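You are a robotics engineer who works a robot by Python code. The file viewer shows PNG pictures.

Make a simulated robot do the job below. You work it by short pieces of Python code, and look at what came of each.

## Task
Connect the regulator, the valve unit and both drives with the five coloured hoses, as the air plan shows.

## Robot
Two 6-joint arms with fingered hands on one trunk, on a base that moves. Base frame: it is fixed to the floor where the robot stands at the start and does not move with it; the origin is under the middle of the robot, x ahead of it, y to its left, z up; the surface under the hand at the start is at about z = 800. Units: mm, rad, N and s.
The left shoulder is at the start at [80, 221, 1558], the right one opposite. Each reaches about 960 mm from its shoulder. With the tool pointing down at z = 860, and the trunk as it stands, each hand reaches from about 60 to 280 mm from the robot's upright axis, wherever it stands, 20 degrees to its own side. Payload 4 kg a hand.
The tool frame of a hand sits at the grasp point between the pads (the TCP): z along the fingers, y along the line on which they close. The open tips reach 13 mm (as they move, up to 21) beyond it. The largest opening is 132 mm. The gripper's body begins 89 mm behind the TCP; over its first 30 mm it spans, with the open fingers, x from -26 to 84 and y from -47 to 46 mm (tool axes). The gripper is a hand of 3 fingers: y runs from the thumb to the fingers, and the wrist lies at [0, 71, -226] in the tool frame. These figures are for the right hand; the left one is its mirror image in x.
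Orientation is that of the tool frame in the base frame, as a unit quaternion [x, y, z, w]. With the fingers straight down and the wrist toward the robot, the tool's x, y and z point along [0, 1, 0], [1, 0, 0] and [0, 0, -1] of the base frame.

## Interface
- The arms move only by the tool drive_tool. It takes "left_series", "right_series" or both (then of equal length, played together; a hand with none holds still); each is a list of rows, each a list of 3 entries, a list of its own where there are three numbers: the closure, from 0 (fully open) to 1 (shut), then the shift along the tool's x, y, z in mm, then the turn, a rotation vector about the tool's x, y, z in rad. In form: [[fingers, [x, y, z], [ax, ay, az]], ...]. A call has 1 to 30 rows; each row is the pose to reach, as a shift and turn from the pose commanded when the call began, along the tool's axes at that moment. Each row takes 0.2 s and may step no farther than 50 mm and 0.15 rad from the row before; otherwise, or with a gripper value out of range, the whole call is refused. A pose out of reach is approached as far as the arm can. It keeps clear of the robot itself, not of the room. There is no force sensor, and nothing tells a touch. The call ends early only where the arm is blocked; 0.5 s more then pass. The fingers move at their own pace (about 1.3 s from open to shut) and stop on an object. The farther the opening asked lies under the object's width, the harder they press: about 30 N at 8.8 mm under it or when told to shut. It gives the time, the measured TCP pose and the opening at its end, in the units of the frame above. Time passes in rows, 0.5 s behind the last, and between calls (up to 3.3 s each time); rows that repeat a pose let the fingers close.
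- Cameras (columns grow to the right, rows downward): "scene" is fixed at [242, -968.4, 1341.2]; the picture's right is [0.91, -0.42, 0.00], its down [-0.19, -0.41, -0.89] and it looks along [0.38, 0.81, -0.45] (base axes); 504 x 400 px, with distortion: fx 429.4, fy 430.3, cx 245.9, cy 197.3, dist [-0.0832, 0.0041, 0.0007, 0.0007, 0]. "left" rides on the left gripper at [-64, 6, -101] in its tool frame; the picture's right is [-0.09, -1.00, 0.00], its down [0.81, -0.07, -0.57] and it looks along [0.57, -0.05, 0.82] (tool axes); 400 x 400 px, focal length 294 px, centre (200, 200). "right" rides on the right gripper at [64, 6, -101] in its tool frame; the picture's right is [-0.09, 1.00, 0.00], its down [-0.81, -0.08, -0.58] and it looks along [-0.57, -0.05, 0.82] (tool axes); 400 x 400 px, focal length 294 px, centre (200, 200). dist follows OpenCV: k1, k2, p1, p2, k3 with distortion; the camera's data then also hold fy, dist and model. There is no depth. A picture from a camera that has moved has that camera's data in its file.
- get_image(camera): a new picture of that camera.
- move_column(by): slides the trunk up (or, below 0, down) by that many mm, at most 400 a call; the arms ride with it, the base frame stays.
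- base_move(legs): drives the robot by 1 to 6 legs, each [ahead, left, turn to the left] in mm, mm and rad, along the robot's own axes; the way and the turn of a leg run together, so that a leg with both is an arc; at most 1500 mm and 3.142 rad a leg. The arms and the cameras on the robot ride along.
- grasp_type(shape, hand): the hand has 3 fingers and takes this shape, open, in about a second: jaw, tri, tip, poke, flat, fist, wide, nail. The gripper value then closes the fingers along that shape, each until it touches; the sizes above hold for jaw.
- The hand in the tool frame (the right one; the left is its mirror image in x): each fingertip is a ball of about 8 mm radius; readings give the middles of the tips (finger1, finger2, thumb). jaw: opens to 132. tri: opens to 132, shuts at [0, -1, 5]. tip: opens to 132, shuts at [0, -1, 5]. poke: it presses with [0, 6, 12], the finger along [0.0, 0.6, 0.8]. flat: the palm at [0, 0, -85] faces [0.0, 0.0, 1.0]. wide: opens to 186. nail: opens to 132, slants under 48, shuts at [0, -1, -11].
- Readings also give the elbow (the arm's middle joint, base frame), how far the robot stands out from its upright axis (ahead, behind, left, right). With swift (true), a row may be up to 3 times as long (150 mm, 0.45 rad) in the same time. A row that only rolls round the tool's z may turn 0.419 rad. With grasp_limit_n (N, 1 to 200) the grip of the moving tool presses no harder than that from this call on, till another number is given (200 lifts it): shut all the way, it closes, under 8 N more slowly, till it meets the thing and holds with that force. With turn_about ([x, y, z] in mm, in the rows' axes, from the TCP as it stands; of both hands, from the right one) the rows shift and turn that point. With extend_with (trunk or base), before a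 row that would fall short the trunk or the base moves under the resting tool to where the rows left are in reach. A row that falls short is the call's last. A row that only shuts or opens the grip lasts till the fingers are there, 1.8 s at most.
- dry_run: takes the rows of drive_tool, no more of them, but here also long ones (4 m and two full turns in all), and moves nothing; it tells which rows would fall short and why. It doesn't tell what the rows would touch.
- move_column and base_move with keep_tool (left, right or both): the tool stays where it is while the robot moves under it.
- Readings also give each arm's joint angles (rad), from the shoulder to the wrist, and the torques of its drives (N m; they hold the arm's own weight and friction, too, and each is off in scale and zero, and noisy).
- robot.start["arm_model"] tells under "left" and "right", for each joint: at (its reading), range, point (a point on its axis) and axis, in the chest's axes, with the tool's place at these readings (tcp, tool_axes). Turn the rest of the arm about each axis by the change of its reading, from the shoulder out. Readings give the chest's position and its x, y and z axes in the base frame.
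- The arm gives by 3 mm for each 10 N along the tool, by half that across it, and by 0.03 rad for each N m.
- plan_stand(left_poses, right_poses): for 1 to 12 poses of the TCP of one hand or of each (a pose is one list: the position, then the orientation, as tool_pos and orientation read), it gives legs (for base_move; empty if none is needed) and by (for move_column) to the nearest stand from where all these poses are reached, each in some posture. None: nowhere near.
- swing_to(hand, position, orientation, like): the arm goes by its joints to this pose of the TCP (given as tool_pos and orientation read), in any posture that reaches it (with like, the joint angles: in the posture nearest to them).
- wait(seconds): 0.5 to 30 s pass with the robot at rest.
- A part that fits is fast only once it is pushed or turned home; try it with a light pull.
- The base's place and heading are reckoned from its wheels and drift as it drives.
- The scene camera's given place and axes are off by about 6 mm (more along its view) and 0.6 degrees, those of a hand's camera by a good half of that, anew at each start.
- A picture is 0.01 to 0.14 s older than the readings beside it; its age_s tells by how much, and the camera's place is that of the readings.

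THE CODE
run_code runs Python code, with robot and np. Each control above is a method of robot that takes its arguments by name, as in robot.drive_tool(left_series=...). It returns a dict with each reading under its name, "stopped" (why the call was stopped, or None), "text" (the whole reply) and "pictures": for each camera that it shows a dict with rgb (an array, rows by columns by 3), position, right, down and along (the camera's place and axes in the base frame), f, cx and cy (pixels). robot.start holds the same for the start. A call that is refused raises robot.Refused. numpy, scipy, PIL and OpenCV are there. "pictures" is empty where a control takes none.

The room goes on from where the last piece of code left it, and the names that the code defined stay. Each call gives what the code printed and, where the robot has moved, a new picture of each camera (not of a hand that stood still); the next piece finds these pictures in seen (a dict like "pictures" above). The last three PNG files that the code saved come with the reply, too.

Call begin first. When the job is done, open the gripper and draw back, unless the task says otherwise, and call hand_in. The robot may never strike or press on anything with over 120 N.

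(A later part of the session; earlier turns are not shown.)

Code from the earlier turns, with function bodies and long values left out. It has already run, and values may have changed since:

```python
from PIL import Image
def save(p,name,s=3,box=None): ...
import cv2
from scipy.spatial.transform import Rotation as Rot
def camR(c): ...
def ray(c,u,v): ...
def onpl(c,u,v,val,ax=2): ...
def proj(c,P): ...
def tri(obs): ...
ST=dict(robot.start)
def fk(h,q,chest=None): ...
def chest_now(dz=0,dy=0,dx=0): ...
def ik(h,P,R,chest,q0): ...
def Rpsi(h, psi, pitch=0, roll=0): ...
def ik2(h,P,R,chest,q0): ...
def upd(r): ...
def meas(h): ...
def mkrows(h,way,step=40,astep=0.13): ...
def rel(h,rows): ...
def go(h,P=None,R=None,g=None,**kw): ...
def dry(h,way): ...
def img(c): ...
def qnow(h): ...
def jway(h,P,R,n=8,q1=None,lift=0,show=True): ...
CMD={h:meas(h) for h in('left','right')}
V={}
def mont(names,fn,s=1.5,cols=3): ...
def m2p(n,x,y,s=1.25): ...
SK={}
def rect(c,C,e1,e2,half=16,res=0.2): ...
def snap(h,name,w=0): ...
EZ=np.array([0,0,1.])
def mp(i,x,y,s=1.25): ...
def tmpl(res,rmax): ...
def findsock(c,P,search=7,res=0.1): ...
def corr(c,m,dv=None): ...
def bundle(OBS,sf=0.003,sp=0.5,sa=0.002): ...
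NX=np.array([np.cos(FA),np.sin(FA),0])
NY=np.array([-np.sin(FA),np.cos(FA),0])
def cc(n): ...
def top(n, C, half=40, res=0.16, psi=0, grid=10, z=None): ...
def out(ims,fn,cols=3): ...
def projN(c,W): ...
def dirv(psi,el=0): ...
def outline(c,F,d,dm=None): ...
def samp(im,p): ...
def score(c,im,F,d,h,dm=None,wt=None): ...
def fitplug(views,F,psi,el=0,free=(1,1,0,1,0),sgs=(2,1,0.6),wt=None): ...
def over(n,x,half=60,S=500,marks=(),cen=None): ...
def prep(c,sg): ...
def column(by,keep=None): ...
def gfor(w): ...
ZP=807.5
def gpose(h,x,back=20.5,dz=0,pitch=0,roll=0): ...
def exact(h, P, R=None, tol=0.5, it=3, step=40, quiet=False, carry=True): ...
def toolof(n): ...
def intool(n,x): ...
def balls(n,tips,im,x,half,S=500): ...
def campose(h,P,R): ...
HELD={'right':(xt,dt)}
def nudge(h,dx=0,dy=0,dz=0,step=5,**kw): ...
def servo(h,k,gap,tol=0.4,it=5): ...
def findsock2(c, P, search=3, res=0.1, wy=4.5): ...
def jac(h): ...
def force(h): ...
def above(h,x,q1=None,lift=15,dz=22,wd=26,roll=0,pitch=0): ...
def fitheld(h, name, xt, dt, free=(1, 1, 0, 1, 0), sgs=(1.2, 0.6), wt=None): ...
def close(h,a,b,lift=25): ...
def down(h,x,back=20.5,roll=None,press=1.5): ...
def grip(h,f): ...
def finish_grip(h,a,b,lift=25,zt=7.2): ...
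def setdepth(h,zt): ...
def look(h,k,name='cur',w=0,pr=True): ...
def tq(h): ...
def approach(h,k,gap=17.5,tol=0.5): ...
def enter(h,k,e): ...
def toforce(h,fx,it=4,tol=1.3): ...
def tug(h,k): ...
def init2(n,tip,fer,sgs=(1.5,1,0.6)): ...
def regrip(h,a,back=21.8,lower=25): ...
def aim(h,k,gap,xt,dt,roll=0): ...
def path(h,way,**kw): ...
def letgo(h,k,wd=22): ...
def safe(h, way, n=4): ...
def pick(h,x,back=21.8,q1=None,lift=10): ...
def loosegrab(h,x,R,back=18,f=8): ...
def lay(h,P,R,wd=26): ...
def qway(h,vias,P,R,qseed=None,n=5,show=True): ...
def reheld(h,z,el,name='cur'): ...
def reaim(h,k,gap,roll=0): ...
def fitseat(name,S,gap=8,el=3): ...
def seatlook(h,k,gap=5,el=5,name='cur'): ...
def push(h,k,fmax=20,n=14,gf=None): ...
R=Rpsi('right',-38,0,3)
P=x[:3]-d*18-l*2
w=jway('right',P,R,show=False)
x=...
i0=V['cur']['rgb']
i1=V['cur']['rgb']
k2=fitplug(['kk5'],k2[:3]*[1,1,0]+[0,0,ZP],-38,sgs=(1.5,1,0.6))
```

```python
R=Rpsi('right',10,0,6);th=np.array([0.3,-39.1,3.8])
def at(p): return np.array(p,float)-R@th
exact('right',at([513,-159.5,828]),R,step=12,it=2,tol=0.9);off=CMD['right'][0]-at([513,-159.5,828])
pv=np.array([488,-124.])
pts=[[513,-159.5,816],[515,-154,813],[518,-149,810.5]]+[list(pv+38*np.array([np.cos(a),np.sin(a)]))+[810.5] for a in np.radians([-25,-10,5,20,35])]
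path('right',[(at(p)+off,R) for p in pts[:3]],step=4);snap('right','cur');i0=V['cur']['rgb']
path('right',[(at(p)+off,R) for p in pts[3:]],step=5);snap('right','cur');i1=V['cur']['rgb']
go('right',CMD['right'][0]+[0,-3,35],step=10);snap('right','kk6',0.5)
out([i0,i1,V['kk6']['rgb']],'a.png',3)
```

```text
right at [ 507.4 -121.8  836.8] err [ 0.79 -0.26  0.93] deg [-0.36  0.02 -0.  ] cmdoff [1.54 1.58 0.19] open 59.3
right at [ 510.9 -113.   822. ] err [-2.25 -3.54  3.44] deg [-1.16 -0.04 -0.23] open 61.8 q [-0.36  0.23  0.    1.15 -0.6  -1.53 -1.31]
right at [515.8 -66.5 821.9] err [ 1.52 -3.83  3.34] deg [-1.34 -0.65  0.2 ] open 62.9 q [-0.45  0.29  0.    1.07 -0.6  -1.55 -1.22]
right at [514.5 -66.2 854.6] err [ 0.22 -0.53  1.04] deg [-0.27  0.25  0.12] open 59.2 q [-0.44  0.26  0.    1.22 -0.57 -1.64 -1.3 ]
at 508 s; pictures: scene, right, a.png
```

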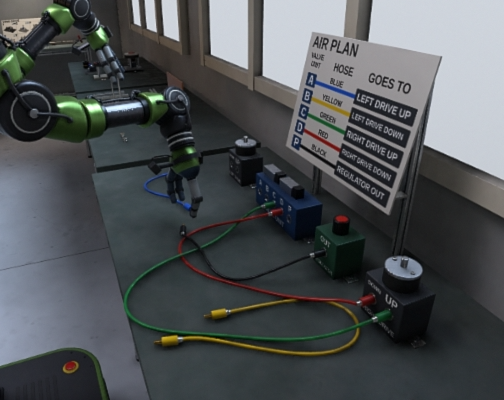

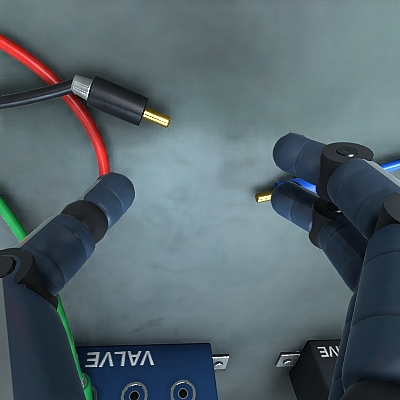

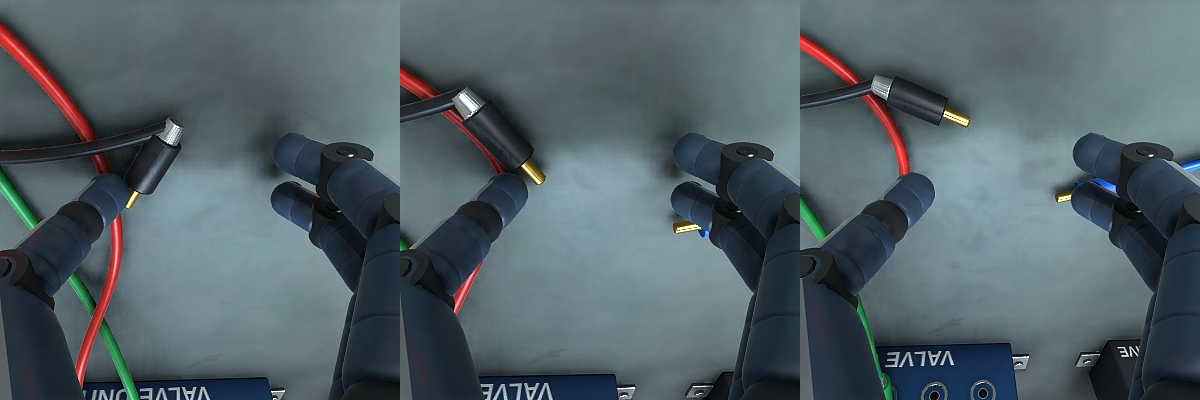

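```python
k2=init2('kk6',(170,123),(82,86),sgs=(1,0.6))
go('right',[480,-130,860],Rpsi('right',60,0,3));snap('right','kk7',0.5)
k2=fitplug(['kk6','kk7'],k2[:3],k2[3],free=(1,1,1,1,1),sgs=(1,0.6));print(k2)
out([top('kk7',[490,-120,807.5],70,0.2,0,10),over('kk7',k2,80,701)],'a.png',2)
P,R=gpose('right',k2,roll=3);print(ik2('right',P,R,chest_now(),qnow('right')))
```

```text
plug [497.25 -92.41 807.5   69.12   0.  ] len 45
right at [ 479.9 -132.8  861.2] err [-0.1 -2.8  1.2] deg [-0.06 -0.05  0.  ] open 59.5 q [-0.33 -0.04  0.    1.59 -0.52 -1.15 -2.17]
[497.23 -92.22 808.38  69.55   2.2 ]
(array([-0.35,  0.03,  0.  ,  1.38, -0.5 , -0.95, -2.24]), np.float64(3.7642603528969184e-13))
at 511 s; pictures: scene, right, a.png
```

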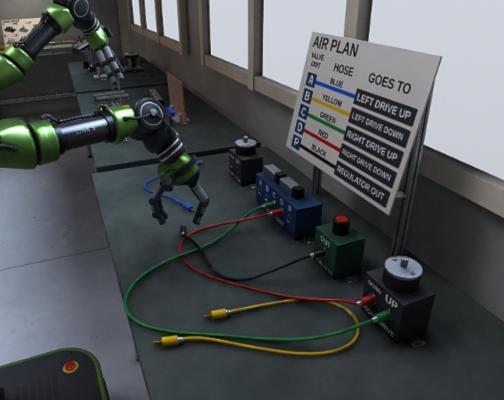

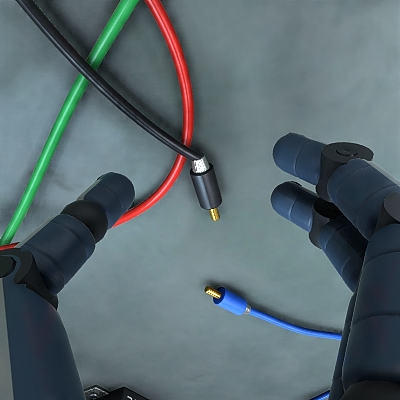

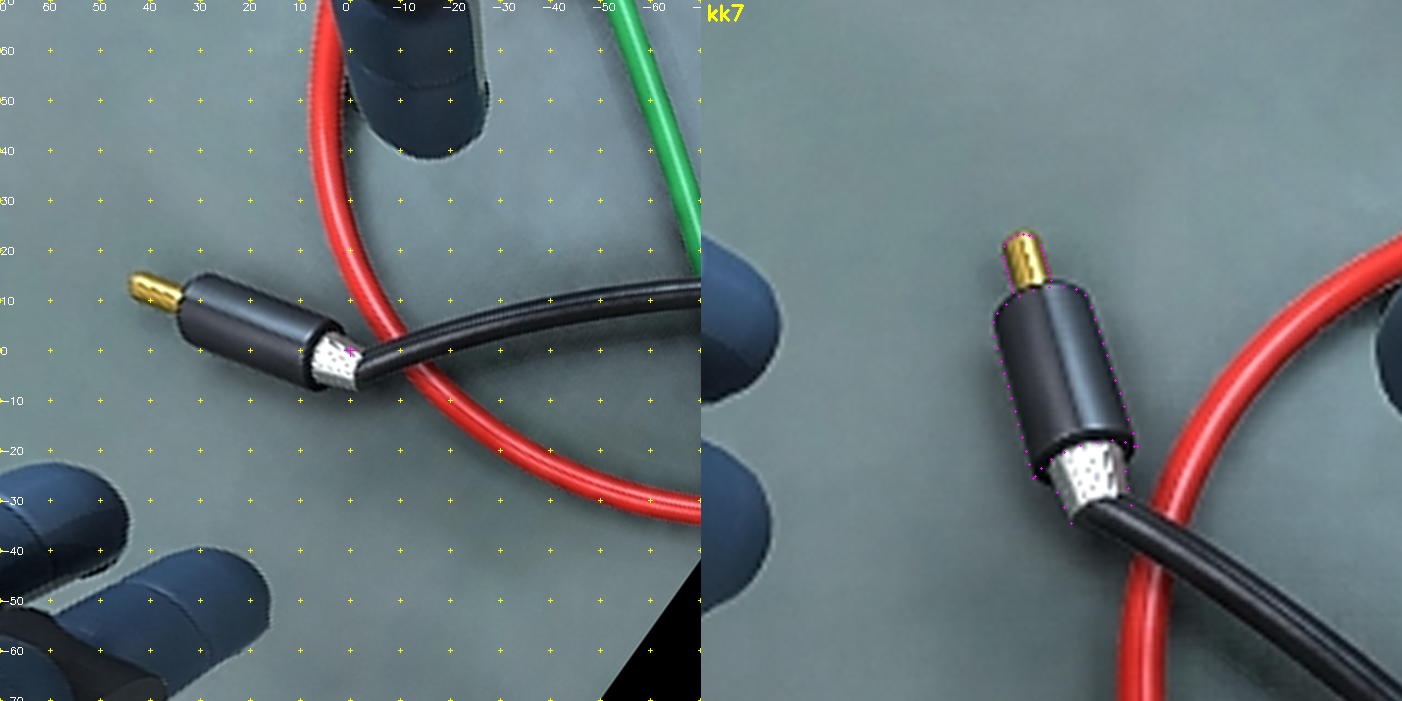

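```python
def grip(h,f,n=1):
    go(h,g=1.0,grasp_limit_n=f,quiet=True)
    for i in range(n+(2 if f<8 else 0)):go(h,quiet=True)
    print('grip',f,ST[h+'_opening'],ST[h+'_fingertips'],meas(h)[0])
k2[2]=ZP;R=Rpsi('right',k2[3],0,3);P=k2[:3]-dirv(k2[3])*8;P[2]=838
go('right',g=gfor(22),quiet=True);go('right',P,R,step=15)
loosegrab('right',k2,R,back=8,f=6);i0=V['dn']['rgb'];i1=V['held']['rgb'];out([i0,i1],'a.png',2)
```

```text
right at [ 493.5 -100.9  838.9] err [-0.93 -1.18  0.9 ] deg [ 0.1  -0.05 -0.17] open 22.0 q [-0.37  0.02  0.    1.46 -0.49 -1.03 -2.25]
right at [494.9 -99.  820.1] err [0.47 0.72 0.6 ] deg [ 0.04  0.04 -0.17] cmdoff [0.6  1.35 0.09] open 22.0
right at [ 495.9 -100.4  815.1] err [ 0.86 -2.03  3.28] deg [ 0.14 -0.31 -0.17] open 22.4 q [-0.38  0.04  0.    1.37 -0.52 -0.96 -2.2 ]
grip 6 10.9 [[10.6, 11.7, 4.9], [-11.7, 11.0, 5.1], [0.2, -15.0, 3.5]] [ 496.2 -100.5  814.5]
grip 10 11.1 [[10.6, 11.7, 4.9], [-11.7, 11.0, 5.1], [-0.5, -13.3, 3.4]] [ 496.2 -100.6  814.4]
right at [493.7 -98.7 831.1] err [-1.34 -0.33 -0.72] deg [ 0.01 -0.12 -0.17] open 10.5 q [-0.38  0.03  0.    1.43 -0.5  -1.01 -2.23]
10.5
at 521 s; pictures: scene, right, a.png
```

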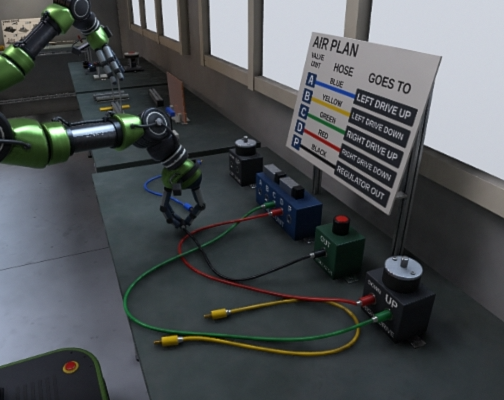

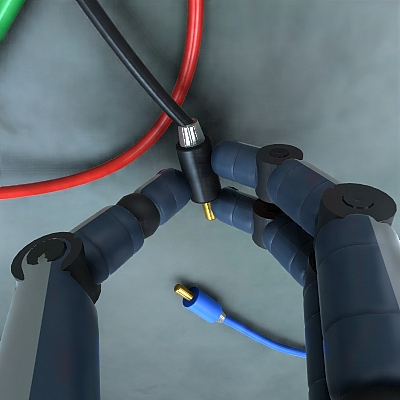

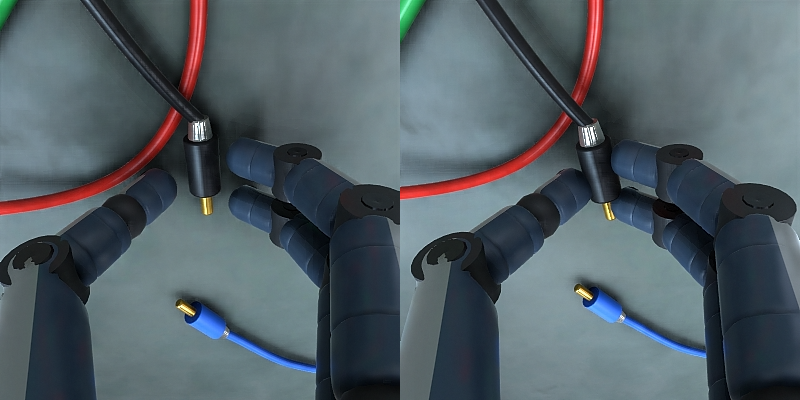

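```python
R=Rpsi('right',55,0,3);go('right',[492,-62,830],R,step=12);lay('right',np.array([492,-62]),R,wd=24)
snap('right','cur',0.5);k2=fitplug(['cur'],np.r_[497,-55,ZP],64,sgs=(2,1,0.6));print(k2);out([over('cur',k2,90,600)],'a.png',1)
```

```text
right at [492.  -62.8 830.8] err [ 0.  -0.8  0.8] deg [0.09 0.03 0.08] open 10.5 q [-0.49  0.1   0.    1.35 -0.61 -1.19 -1.88]
right at [490.6 -62.  818. ] err [-1.4  0.   1.8] deg [-0.02 -0.02 -0.08] open 10.3 q [-0.49  0.11  0.    1.29 -0.62 -1.15 -1.86]
[500.02 -70.94 807.5   90.96   0.  ]
at 526 s; pictures: scene, right, a.png
```

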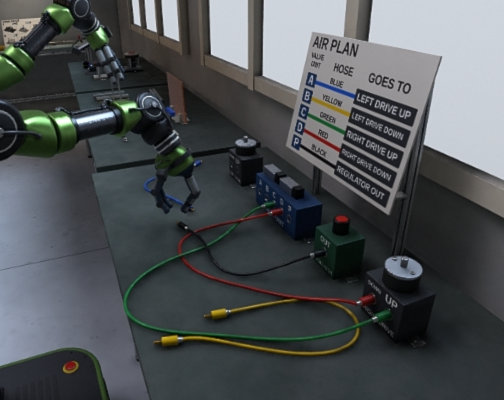

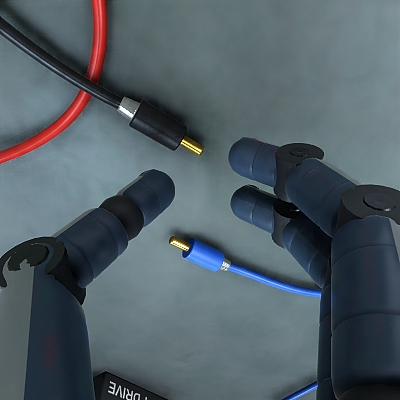

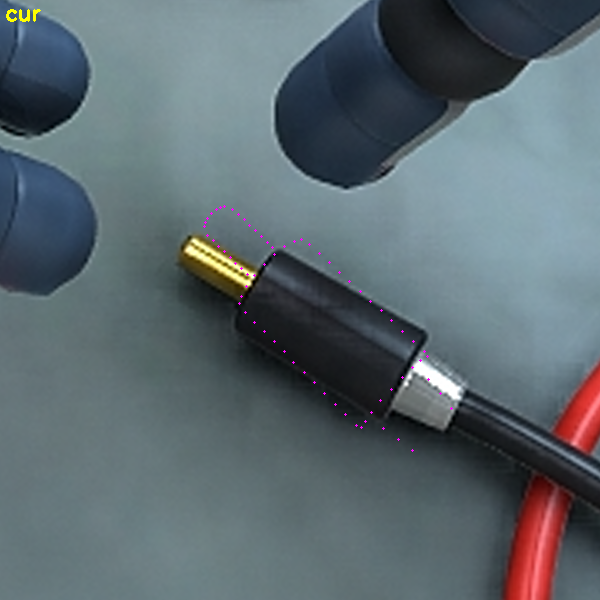

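```python
k2=init2('cur',(201,151),(127,107),sgs=(1,0.6));out([over('cur',k2,70,500),top('cur',[495,-95,807.5],50,0.2,0,10)[:500,:500]],'a.png',2)
for dp in(0,-8,-15):
    P,R=gpose('right',k2+[0,0,0,dp,0],roll=3);print(P,ik2('right',P,R,chest_now(),qnow('right')))
```

```text
plug [496.26 -71.32 807.5  105.75   0.  ] len 44
[501.83 -91.05 813.5 ] (array([-0.33,  0.04,  0.  ,  1.36, -0.11, -0.76, -3.  ]), np.float64(10.139769817229388))
[499.03 -91.63 813.5 ] (array([-0.32,  0.03,  0.  ,  1.37, -0.16, -0.77, -2.88]), np.float64(3.1594466835745745e-13))
[496.53 -91.82 813.5 ] (array([-0.34,  0.03,  0.  ,  1.37, -0.27, -0.8 , -2.69]), np.float64(6.819140391671286e-12))
at 526 s; pictures: a.png
```

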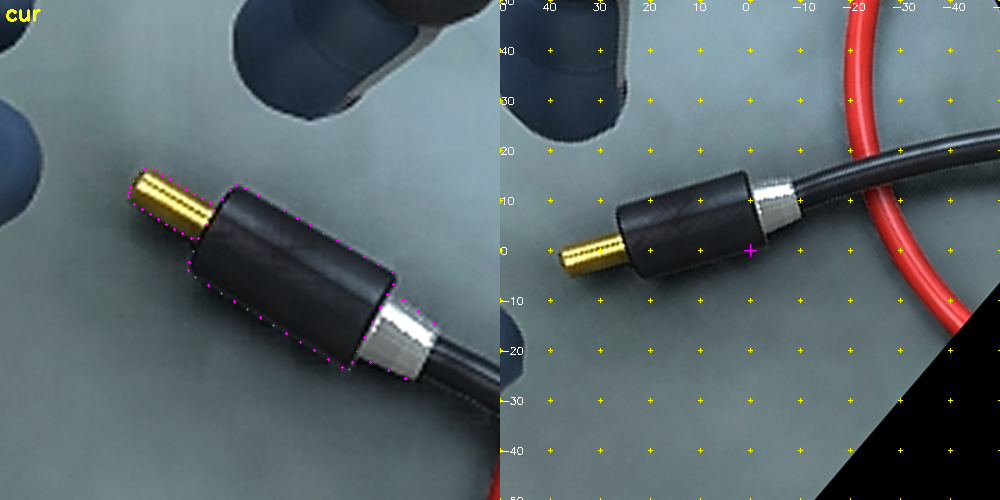

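```python
def pick2(h,x,dpsi=0,back=21.5,q1=None,lift=0,wd=26,press=1.8,go_above=True):
    s=-1 if h=='right' else 1;x=x.copy()
    R=Rpsi(h,x[3]+dpsi,0,-3*s);ims=[]
    def pos(x,z): P=x[:3]-dirv(x[3])*back;P[2]=z;return P
    go(h,g=gfor(wd),quiet=True)
    w=jway(h,pos(x,836),R,q1=q1,lift=lift,show=False)
    if not safe(h,w): raise RuntimeError('reach')
    path(h,w,step=25);snap(h,'ab',0.5);x=fitplug(['ab'],np.r_[x[:2],ZP],x[3],sgs=(1.2,0.6));print('plug',x);ims.append(over('ab',x,70,500))
    exact(h,pos(x,819),R,step=10,tol=0.9,it=2)
    # trim in the tool frame, from the picture
    for i in range(3):
        snap(h,'dn');zt=(meas(h)[0][2]+toolof('dn')[0][2])/2
        a,b,xx=fitheld(h,'dn',*intool('dn',np.r_[x[:2],ZP+toolof('dn')[0][2]-zt,x[3],0]))
        e=R@(a-b*back-[0,-0.8,0]);e[2]=0;print('trim',e,'z %.1f'%zt)
        if i==2 or np.abs(e).max()<0.9:break
        go(h,CMD[h][0]+np.clip(e,-4,4)*0.8,quiet=True)
    go(h,CMD[h][0]+[0,0,814.2-zt-press],step=4)
    snap(h,'dn');a,b,xx=fitheld(h,'dn',a+np.array([0,0,6.5-a[2]]),b);ims.append(over('dn',xx,70,500))
    grip(h,6);snap(h,'held');a,b,xx=fitheld(h,'held',np.array([s*np.linalg.norm(a[:2]),-2,6.5]),np.array([s,-0.07,0]))
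    t=np.array(ST[h+'_fingertips']);wd_=(t[0,1]+t[1,1])/2-t[2,1]
    if 22<wd_<29: xx=finish_grip(h,a,b,zt=6.3)
    else: print('grip width odd',wd_)
    ims.append(balls('held',ST[h+'_fingertips'],over('held',xx,70,500),xx,70,500));out(ims,'a.png');return xx
xx=pick2('right',k2,dpsi=-7)
```

```text
right at [500.4 -94.7 836.3] err [-1.7  -2.69  0.3 ] deg [-0.02  0.   -0.32] open 27.0 q [-0.32  0.01  0.    1.46 -0.14 -0.84 -2.92]
plug [495.81 -73.15 807.5  105.63   0.  ]
right at [501.8 -95.1 817.4] err [ 0.2  -1.24 -1.6 ] deg [ 0.14  0.02 -0.16] cmdoff [ 1.97  0.31 -2.37] open 27.0
in tool [-24.87   2.4   10.09   7.12   0.42]
trim [-1.58  3.33  0.  ] z 817.4
in tool [-20.5    1.81   9.     7.15   0.33]
trim [-0.26 -0.88  0.  ] z 816.4
right at [502.5 -91.7 814.9] err [ 0.19 -0.82  2.31] deg [ 0.01 -0.32 -0.15] open 27.0 q [-0.32  0.03  0.    1.38 -0.15 -0.77 -2.9 ]
in tool [-20.43   2.69   6.5    7.08   0.33]
grip 6 11.8 [[12.4, 10.5, 4.7], [-12.2, 14.0, 5.4], [0.7, -14.4, 3.7]] [502.  -91.6 814.8]
in tool [-20.47   0.13   6.5    0.68   0.  ]
grip 12 11.2 [[12.2, 10.7, 5.3], [-12.1, 13.3, 5.3], [0.0, -13.1, 2.9]] [500.7 -92.8 814. ]
grip 20 11.2 [[12.2, 10.7, 5.3], [-12.1, 13.3, 5.3], [0.6, -11.3, 2.5]] [500.6 -92.8 813.9]
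right at [499.6 -93.9 837.1] err [-2.71 -3.02 -0.49] deg [-0.17 -0.17 -0.31] open 11.1 q [-0.32  0.01  0.    1.47 -0.14 -0.84 -2.92]
in tool [-20.4    0.46   6.3    0.84   0.  ]
at 538 s; pictures: scene, right, a.png
```

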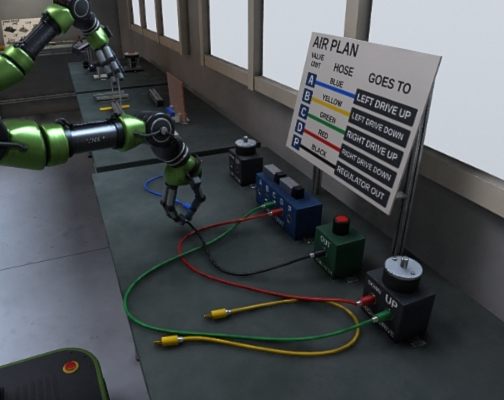

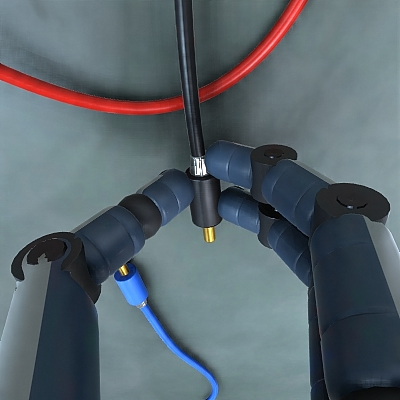

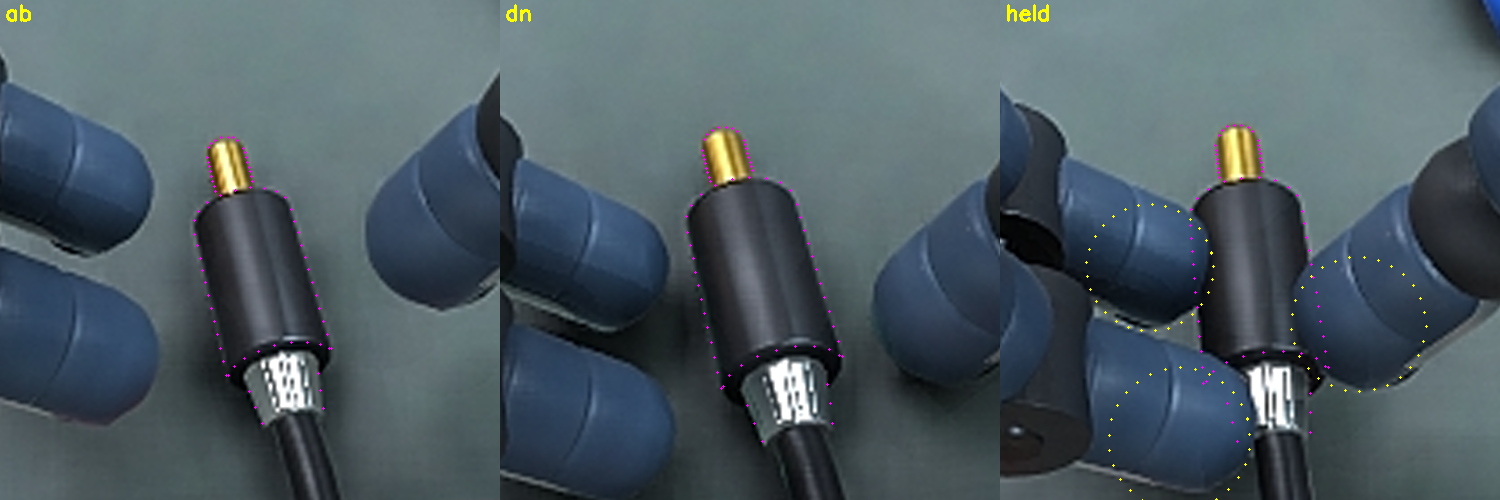

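```python
w=[([505,-110,880],Rpsi('right',90,0,3)),([550,-200,895],Rpsi('right',50,0,6)),([610,-235,880],Rpsi('right',15,0,10))]
if safe('right',w):path('right',w,step=22)
column(-150,'right')
def aim2(h,k,gap,roll,yaw=0,pitch=0):
    xt,dt=HELD[h];P,R=aim(h,k,gap,xt,dt,roll=roll)
    Q=Rot.from_rotvec(EZ*np.radians(yaw)).as_matrix()@Rot.from_rotvec(-NY*np.radians(pitch)).as_matrix()
    R=Q@R;return SK[k]-NX*(gap-14)-R@(xt+14*dt),R
P,R=aim2('right','P',32,12,2,1.5);print(ik2('right',P+[37,0,0],R,chest_now(),qnow('right')))
w=[(P+[-12,-3,12],R),(P,R)]
if safe('right',w):
    path('right',w,step=20)
    x,S,e=look('right','P',w=0.5);xx=reheld('right',6.3,0)
    fitheld('right','cur',*HELD['right'],free=(1,1,0,1,1),sgs=(0.8,0.6),wt=dict(t=2,p=1.5))
    out([over('cur',xx,70,600,marks=[S])],'a.png',1)
```

```text
right at [ 608.7 -237.5  879. ] err [-1.3 -2.5 -1. ] deg [ 0.05  0.08 -0.  ] open 11.0 q [-0.02  0.4   0.    1.09 -0.52 -1.38 -1.74]
chest [2.6, -0.2, 1361.6] None [array([470.5, 382.5, 948.3]), array([ 606.3, -237.1,  879.2])]
(array([-0.03,  0.71,  0.  ,  0.93, -0.49, -1.63, -1.54]), np.float64(3.0846930362208466e-13))
right at [ 663.  -226.6  851.6] err [ 1.41 -1.81  0.2 ] deg [-0.18  0.22 -0.08] open 10.9 q [-0.03  0.56  0.    1.19 -0.5  -1.73 -1.59]
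gap 30.3  tip dy -0.98 dz -0.81 | yaw 1.9 el 1.3 | sock 0.81 [-0.  -0.9  0. ] cmd-meas [-1.6  1.9  0.7] F [-0.1  0.6 -1.7]
in tool [-20.6    0.61   6.3    0.4    0.  ]
in tool [-20.44   0.49   6.3    1.2   -1.21]
at 550 s; pictures: scene, right, left, a.png
```

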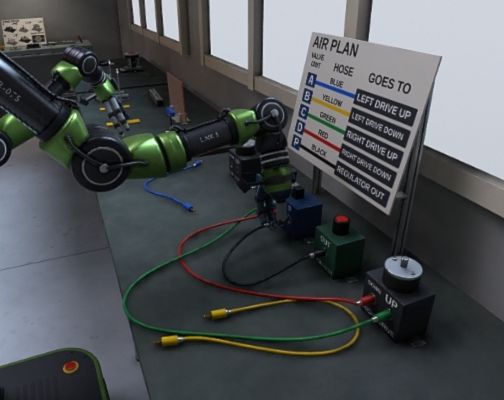

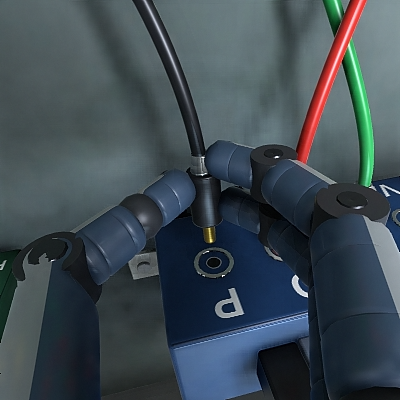

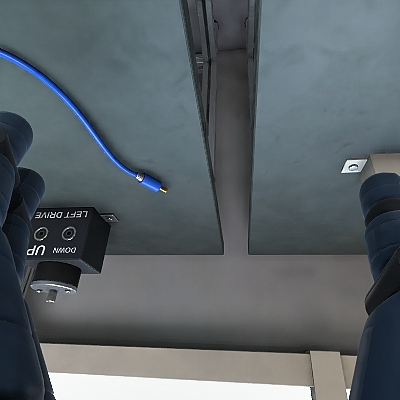

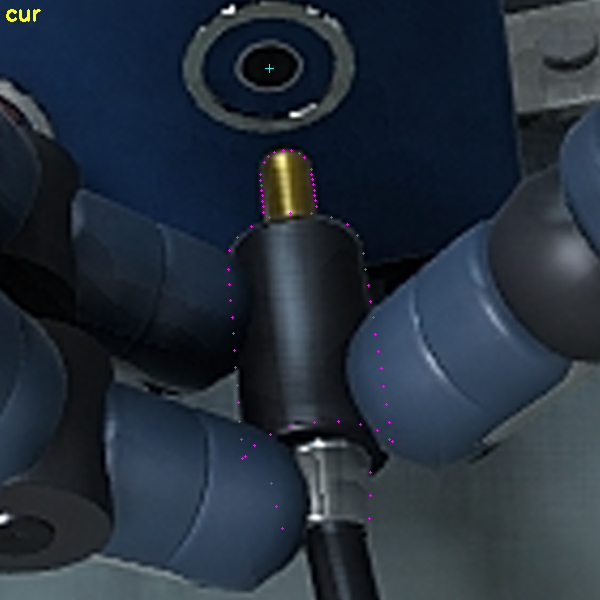

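```python
reheld('right',6.1,-0.7)
x,S,e=approach('right','P');im0=over('cur',x,50,500,marks=[S])
ims,e=enter('right','P',e);out([im0]+ims,'a.png',2)
```

```text
in tool [-20.27   0.52   6.1    1.02  -0.7 ]
gap 30.5  tip dy -0.96 dz -0.42 | yaw 2.0 el 2.0 | sock 0.81 [-0.  -0.9  0. ] cmd-meas [-1.6  1.9  0.7] F [0. 0. 0.]
gap 22.7  tip dy -0.32 dz 0.34 | yaw 2.0 el 2.0 | sock 0.77 [-0.  -0.4 -0.4] cmd-meas [-0.4  1.5  0.7] F [ 0.3 -0.   0.5]
gap 17.0  tip dy -0.64 dz -0.41 | yaw 1.9 el 2.0 | sock 0.75 [-0.  -0.2 -0.1] cmd-meas [-1.9  1.9  0.9] F [ 0.5 -0.   0.8]
gap 17.0  tip dy -0.66 dz 0.14 | yaw 1.9 el 2.1 | sock 0.74 [-0.  -0.1 -0.2] cmd-meas [-1.9  2.2  0.7] F [0.3 0.4 0.6]
gap 16.8  tip dy 0.58 dz 0.03 | yaw 2.0 el 1.9 | sock 0.74 [-0.  -0.3 -0.6] cmd-meas [-2.1  1.7  1.1] F [0.3 0.3 0.7]
gap 16.7  tip dy 0.84 dz 0.03 | yaw 2.0 el 1.9 | sock 0.76 [-0.  -0.3 -0.6] cmd-meas [-2.3  1.1  1.1] F [0.2 0.1 1. ]
gap 15.2  tip dy 0.67 dz 1.02 | yaw 2.0 el 2.1 | sock 0.71 [-0.1 -1.4 -0.9] cmd-meas [-1.5  2.3  0.4] F [ 0.3  0.1 -0.1]
gap 12.0  tip dy 0.35 dz -0.01 | yaw 1.9 el 2.0 | sock 0.65 [-0.  -0.6  0.4] cmd-meas [-2.2  1.8  0.1] F [ 0.5  0.4 -0.2]
gap 11.4  tip dy 0.14 dz 0.61 | yaw 1.9 el 2.0 | sock 0.63 [-0.  -0.4 -1.5] cmd-meas [-0.3  1.7  1.4] F [ 2.6  0.4 -0. ]
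at 554 s; pictures: scene, right, a.png
```

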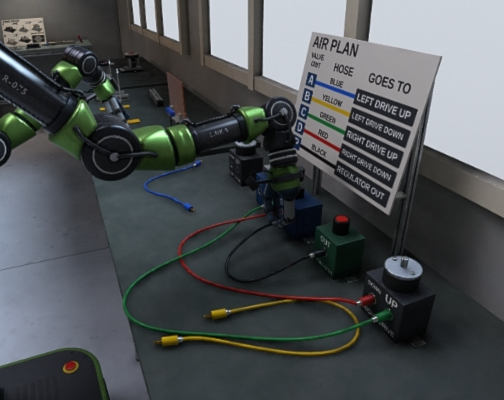

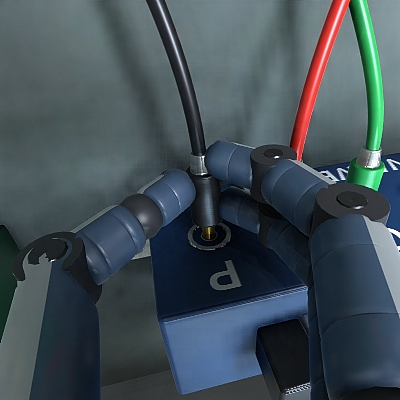

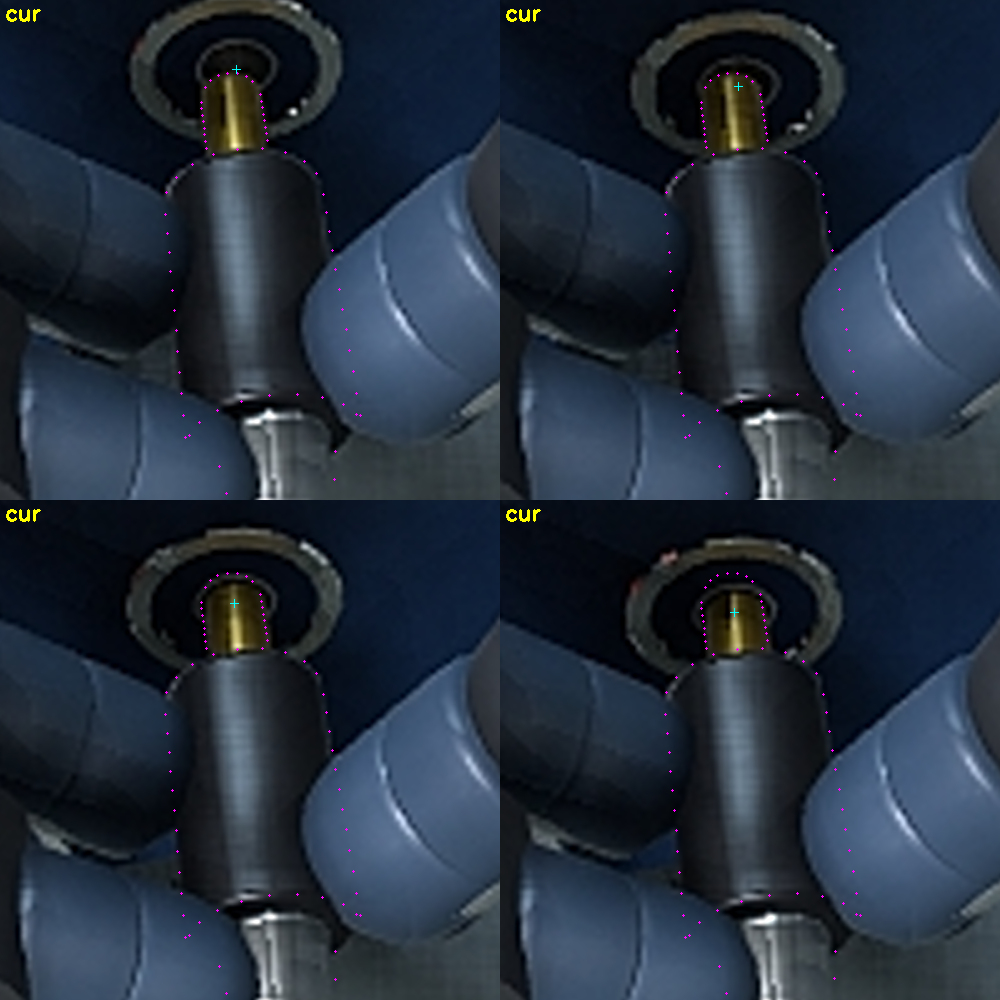

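```python
ims=push('right','P');out(ims[-6:],'a.png',3)
```

```text
gap 10.0  tip dy 0.15 dz 0.29 | yaw 2.0 el 1.9 | sock 0.61 [ 0.   0.  -0.6] cmd-meas [0.2 1.3 1.2] F [5.  0.8 0.1]
gap 8.4  tip dy -0.04 dz 0.77 | yaw 2.0 el 1.8 | sock 0.65 [-0.  -0.5 -1.1] cmd-meas [0.6 1.9 1.6] F [ 4.1 -0.   0.3]
gap 6.6  tip dy 1.02 dz 1.11 | yaw 1.9 el 1.8 | sock 0.58 [0. 0. 0.] cmd-meas [0.8 0.3 0.5] F [5.3 0.9 1.6]
gap 6.3  tip dy -0.01 dz 1.02 | yaw 1.9 el 1.7 | sock 0.59 [0. 0. 0.] cmd-meas [2.5 1.1 0.6] F [7.6 1.1 1.4]
gap 4.9  tip dy -0.12 dz 0.22 | yaw 2.1 el 1.5 | sock 0.64 [0. 0. 0.] cmd-meas [3.1 1.2 1.4] F [11.7  0.1  0.5]
gap 3.0  tip dy 0.56 dz 0.11 | yaw 2.0 el 1.4 | sock 0.67 [0. 0. 0.] cmd-meas [3.2 0.4 1.8] F [13.1 -0.3  0.7]
gap 2.9  tip dy 0.48 dz 0.22 | yaw 2.0 el 1.2 | sock 0.66 [0. 0. 0.] cmd-meas [5.  0.5 1.8] F [16.4 -0.1 -0.1]
gap -0.3  tip dy 0.37 dz 0.60 | yaw 2.1 el 1.3 | sock 0.46 [0. 0. 0.] cmd-meas [3.9 0.7 2. ] F [14.6 -0.6  0.8]
gap -0.9  tip dy -0.28 dz 1.49 | yaw 2.1 el 1.2 | sock 0.47 [0. 0. 0.] cmd-meas [5.3 1.4 1.3] F [17.6 -0.4  1.4]
at 559 s; pictures: scene, right, a.png
```

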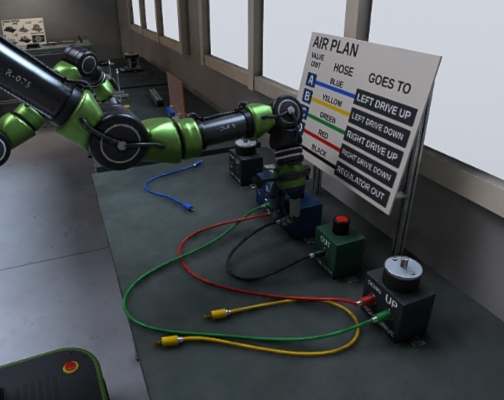

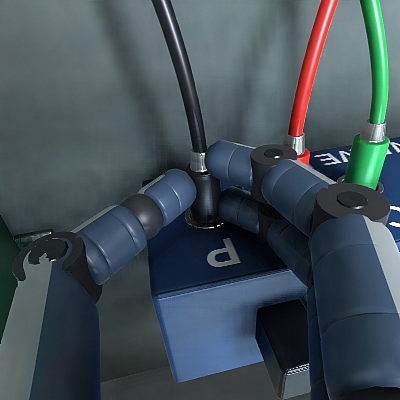

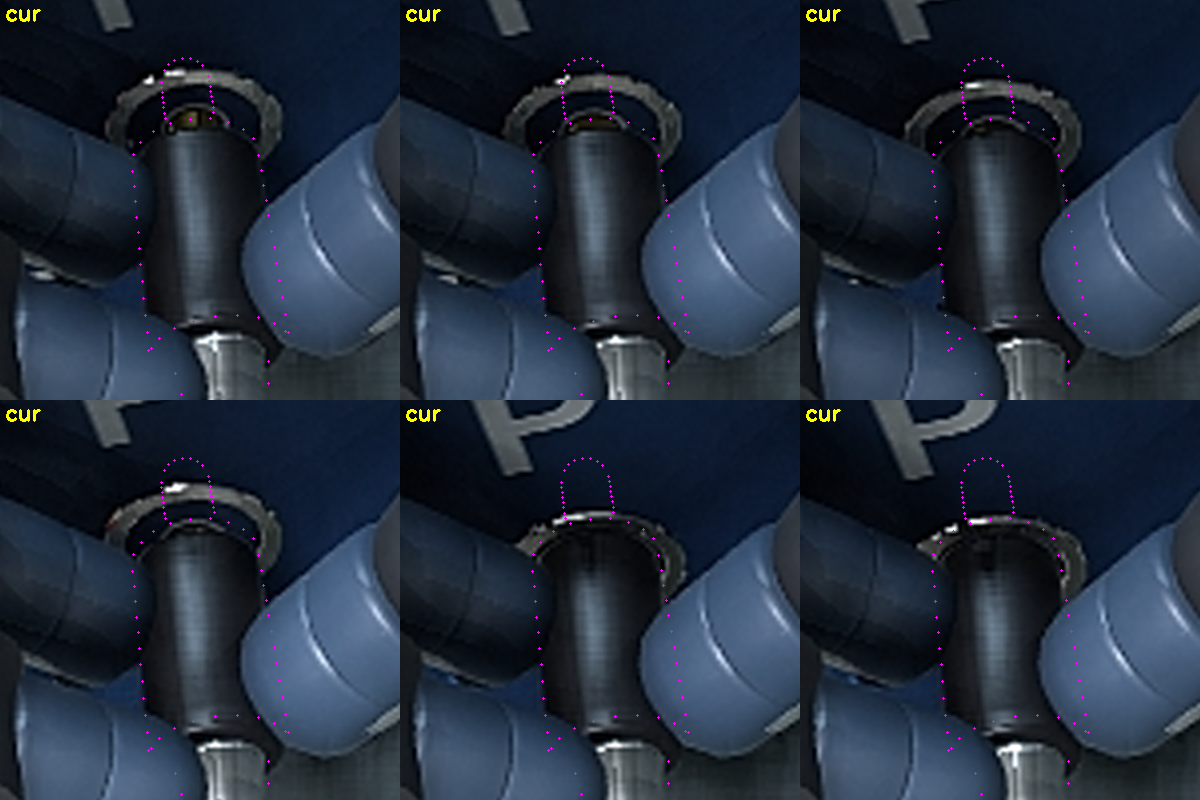

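```python
im,e=tug('right','P')
if e[0]<2.5: out([im,letgo('right','P',20)],'a.png',2)
go('right',[640,-260,895],Rpsi('right',5,0,5),step=30,quiet=True)
column(130,'right')
go('right',g=0.1,quiet=True)
w=jway('right',[420,-450,960],Rpsi('right',0,-3),show=False)
if safe('right',w): path('right',w);snap('right','yy0',0.5);save(V['yy0'],'b.png',2.5)
```

```text
neutral [-0.6   1.47 -2.17]
pull [-5.24  0.23 -1.67]
gap 0.8  tip dy -0.33 dz 1.09 | yaw 1.9 el 2.2 | sock 0.46 [0. 0. 0.] cmd-meas [-2.3  1.2  0.6] F [-5.2  0.2 -1.7]
seat [6.33 0.33 0.62]
neutral [-0.2  -0.53  0.51]
seated gap 0.7499823347561493 [ 713.39 -224.42  846.17    2.01    0.  ]
chest [2.7, 1.6, 1491.1] None [array([ 468.9,  384.1, 1077.1]), array([ 643.1, -262. ,  893.1])]
right at [ 418.4 -451.2  957.8] err [-1.6 -1.2 -2.2] deg [ 0.12 -0.36  0.23] open 117.4 q [ 0.43  0.02  0.    1.86 -0.64 -1.57 -2.13]
at 575 s; pictures: scene, right, left, a.png, b.png
```

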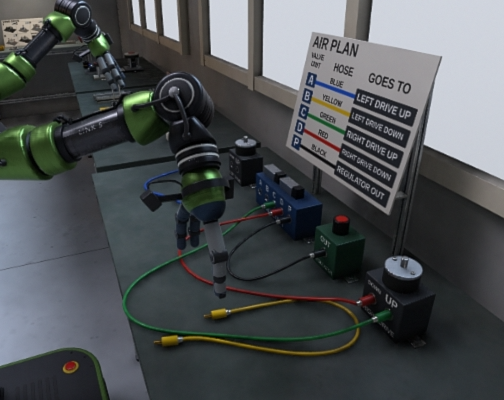

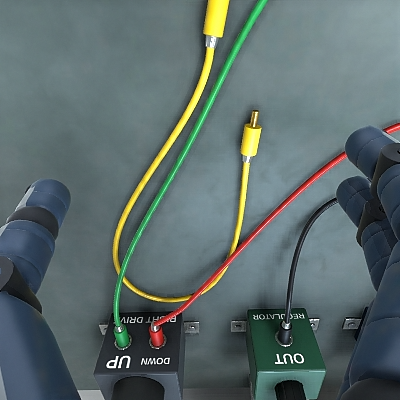

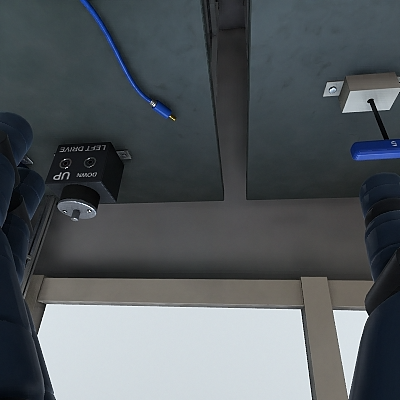

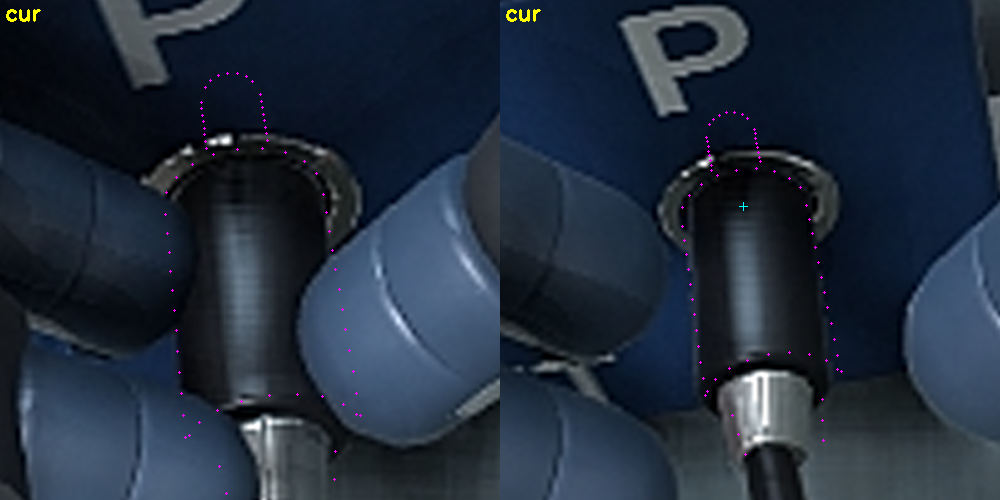

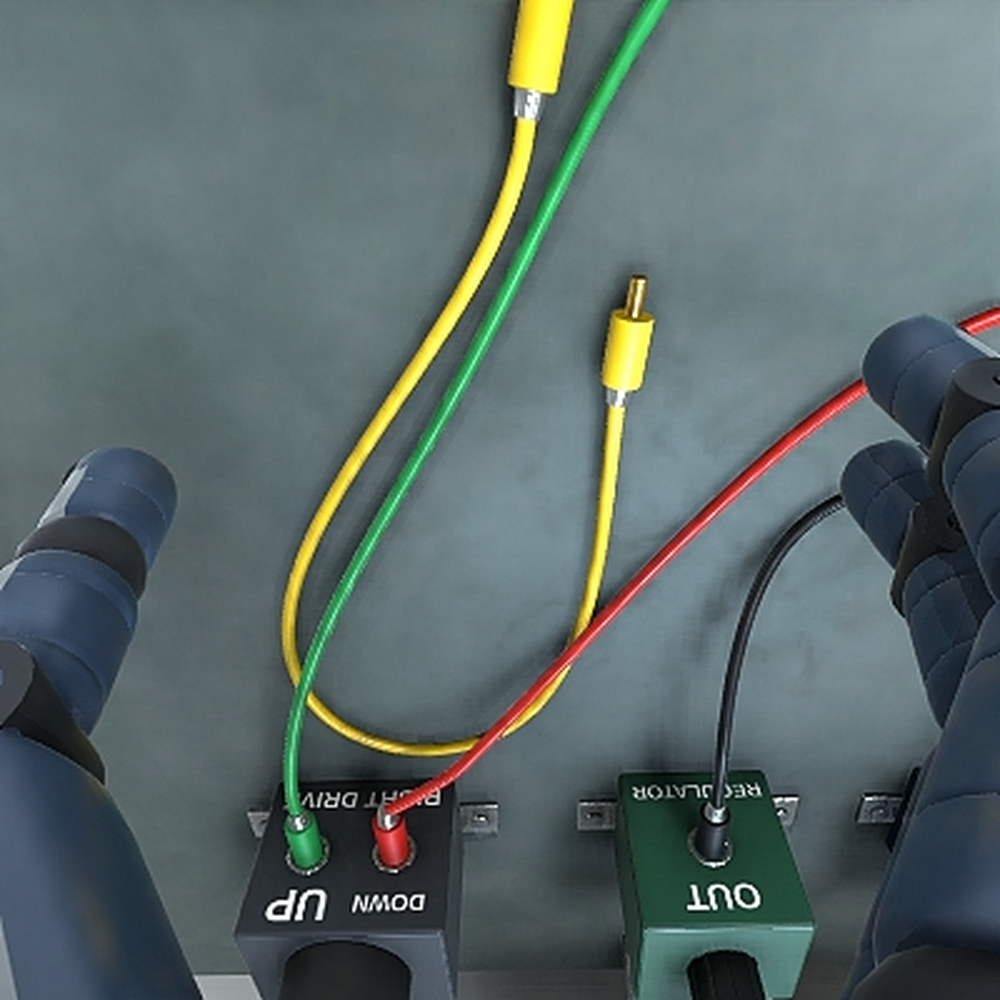

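```python
c=cc('g_f');p,R=toolof('g_f')
def ontoolx(u,v,xv):
    o,d=ray(c,u,v);o=R.T@(o-p);d=R.T@d;return o+d*(xv-o[0])/d[0]
print('finger DIP hub',ontoolx(275,153,21.5),'edges',ontoolx(252,153,21.5),ontoolx(298,153,21.5))
print('finger PIP hub',ontoolx(349,200,23),'edges',ontoolx(312,200,23),ontoolx(391,205,23))
print('thumb DIP',ontoolx(141,212,0),'thumb PIP',ontoolx(45,252,11))
im=cv2.resize(V['g_f']['rgb'][120:300,0:400],None,fx=3.5,fy=3.5,interpolation=cv2.INTER_CUBIC)
for xv,col in((12,(255,255,0)),(0,(0,255,255))):
  for sg in ((1,) if xv else (-1,)):
    for a in np.linspace(0,6.28,40):
        q=projN(c,np.array([p+R@[xv,sg*40+7.5*np.cos(a),6.5+7.5*np.sin(a)]]))[0];cv2.circle(im,(int(q[0]*3.5),int((q[1]-120)*3.5)),2,col,-1)
Image.fromarray(im).save('a.png')
```

```text
finger DIP hub [ 21.5   26.13 -14.81] edges [ 21.5   18.79 -13.41] [ 21.5   33.24 -16.18]
finger PIP hub [ 23.    37.5  -45.17] edges [ 23.    29.1  -44.06] [ 23.    45.7  -48.24]
thumb DIP [  0.   -23.73 -12.84] thumb PIP [ 11.   -44.08 -43.16]
at 575 s; pictures: a.png
```

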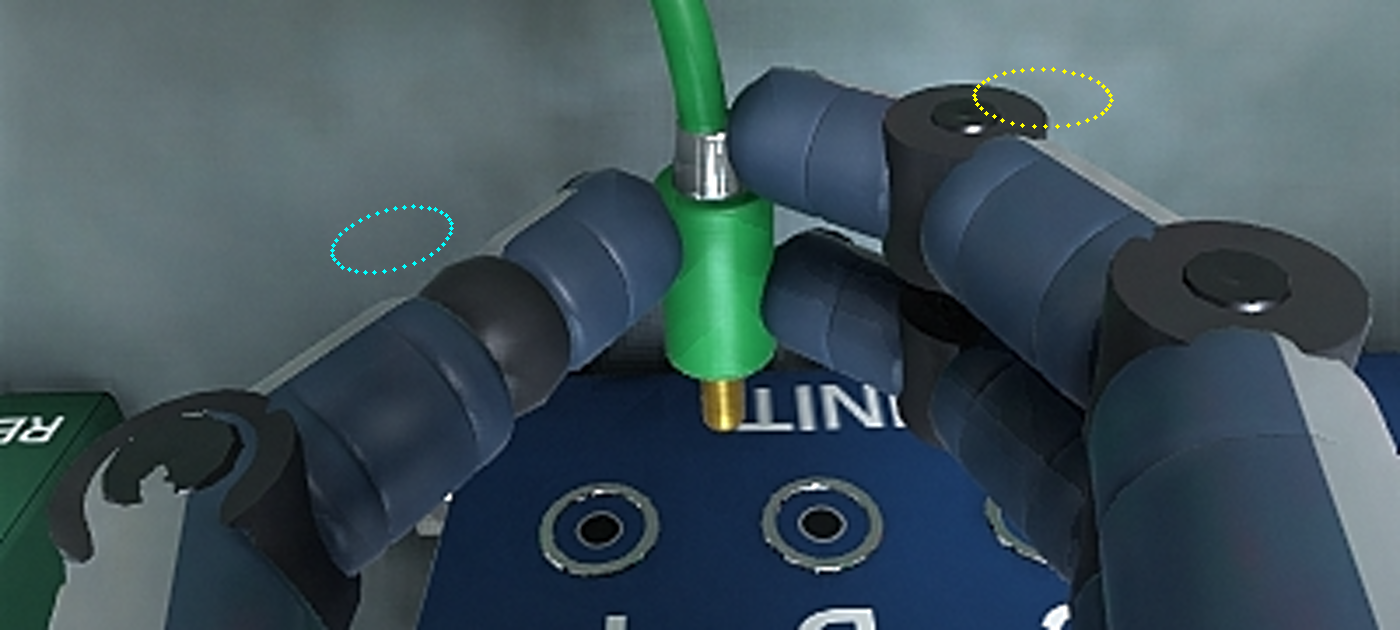

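```python
go('right',g=gfor(30),quiet=True)
w=jway('right',[480,-430,1060],Rpsi('right',10,25),show=False)
if safe('right',w): path('right',w)
w=jway('left',[590,250,1030],Rpsi('left',-10,15),show=False)
if safe('left',w): path('left',w)
column(-130)
snap('left','bb2',0.5);save(V['bb2'],'a.png',2.5)
```

```text
right at [ 480.4 -430.1 1059.9] err [ 0.4 -0.1 -0.1] deg [-0.01  0.08  0.1 ] open 30.2 q [ 0.49 -0.04  0.    2.18 -0.31 -1.39 -2.14]
left at [ 589.4  247.4 1028.6] err [-0.6 -2.6 -1.4] deg [ 0.05  0.   -0.06] open 131.5 q [-0.07  0.21  0.    1.82 -0.67 -1.66 -1.76]
chest [2.8, 0.1, 1364.9] None [array([591.1, 248.9, 900.7]), array([ 480.5, -430.4,  930.9])]
at 584 s; pictures: scene, right, left, a.png
```

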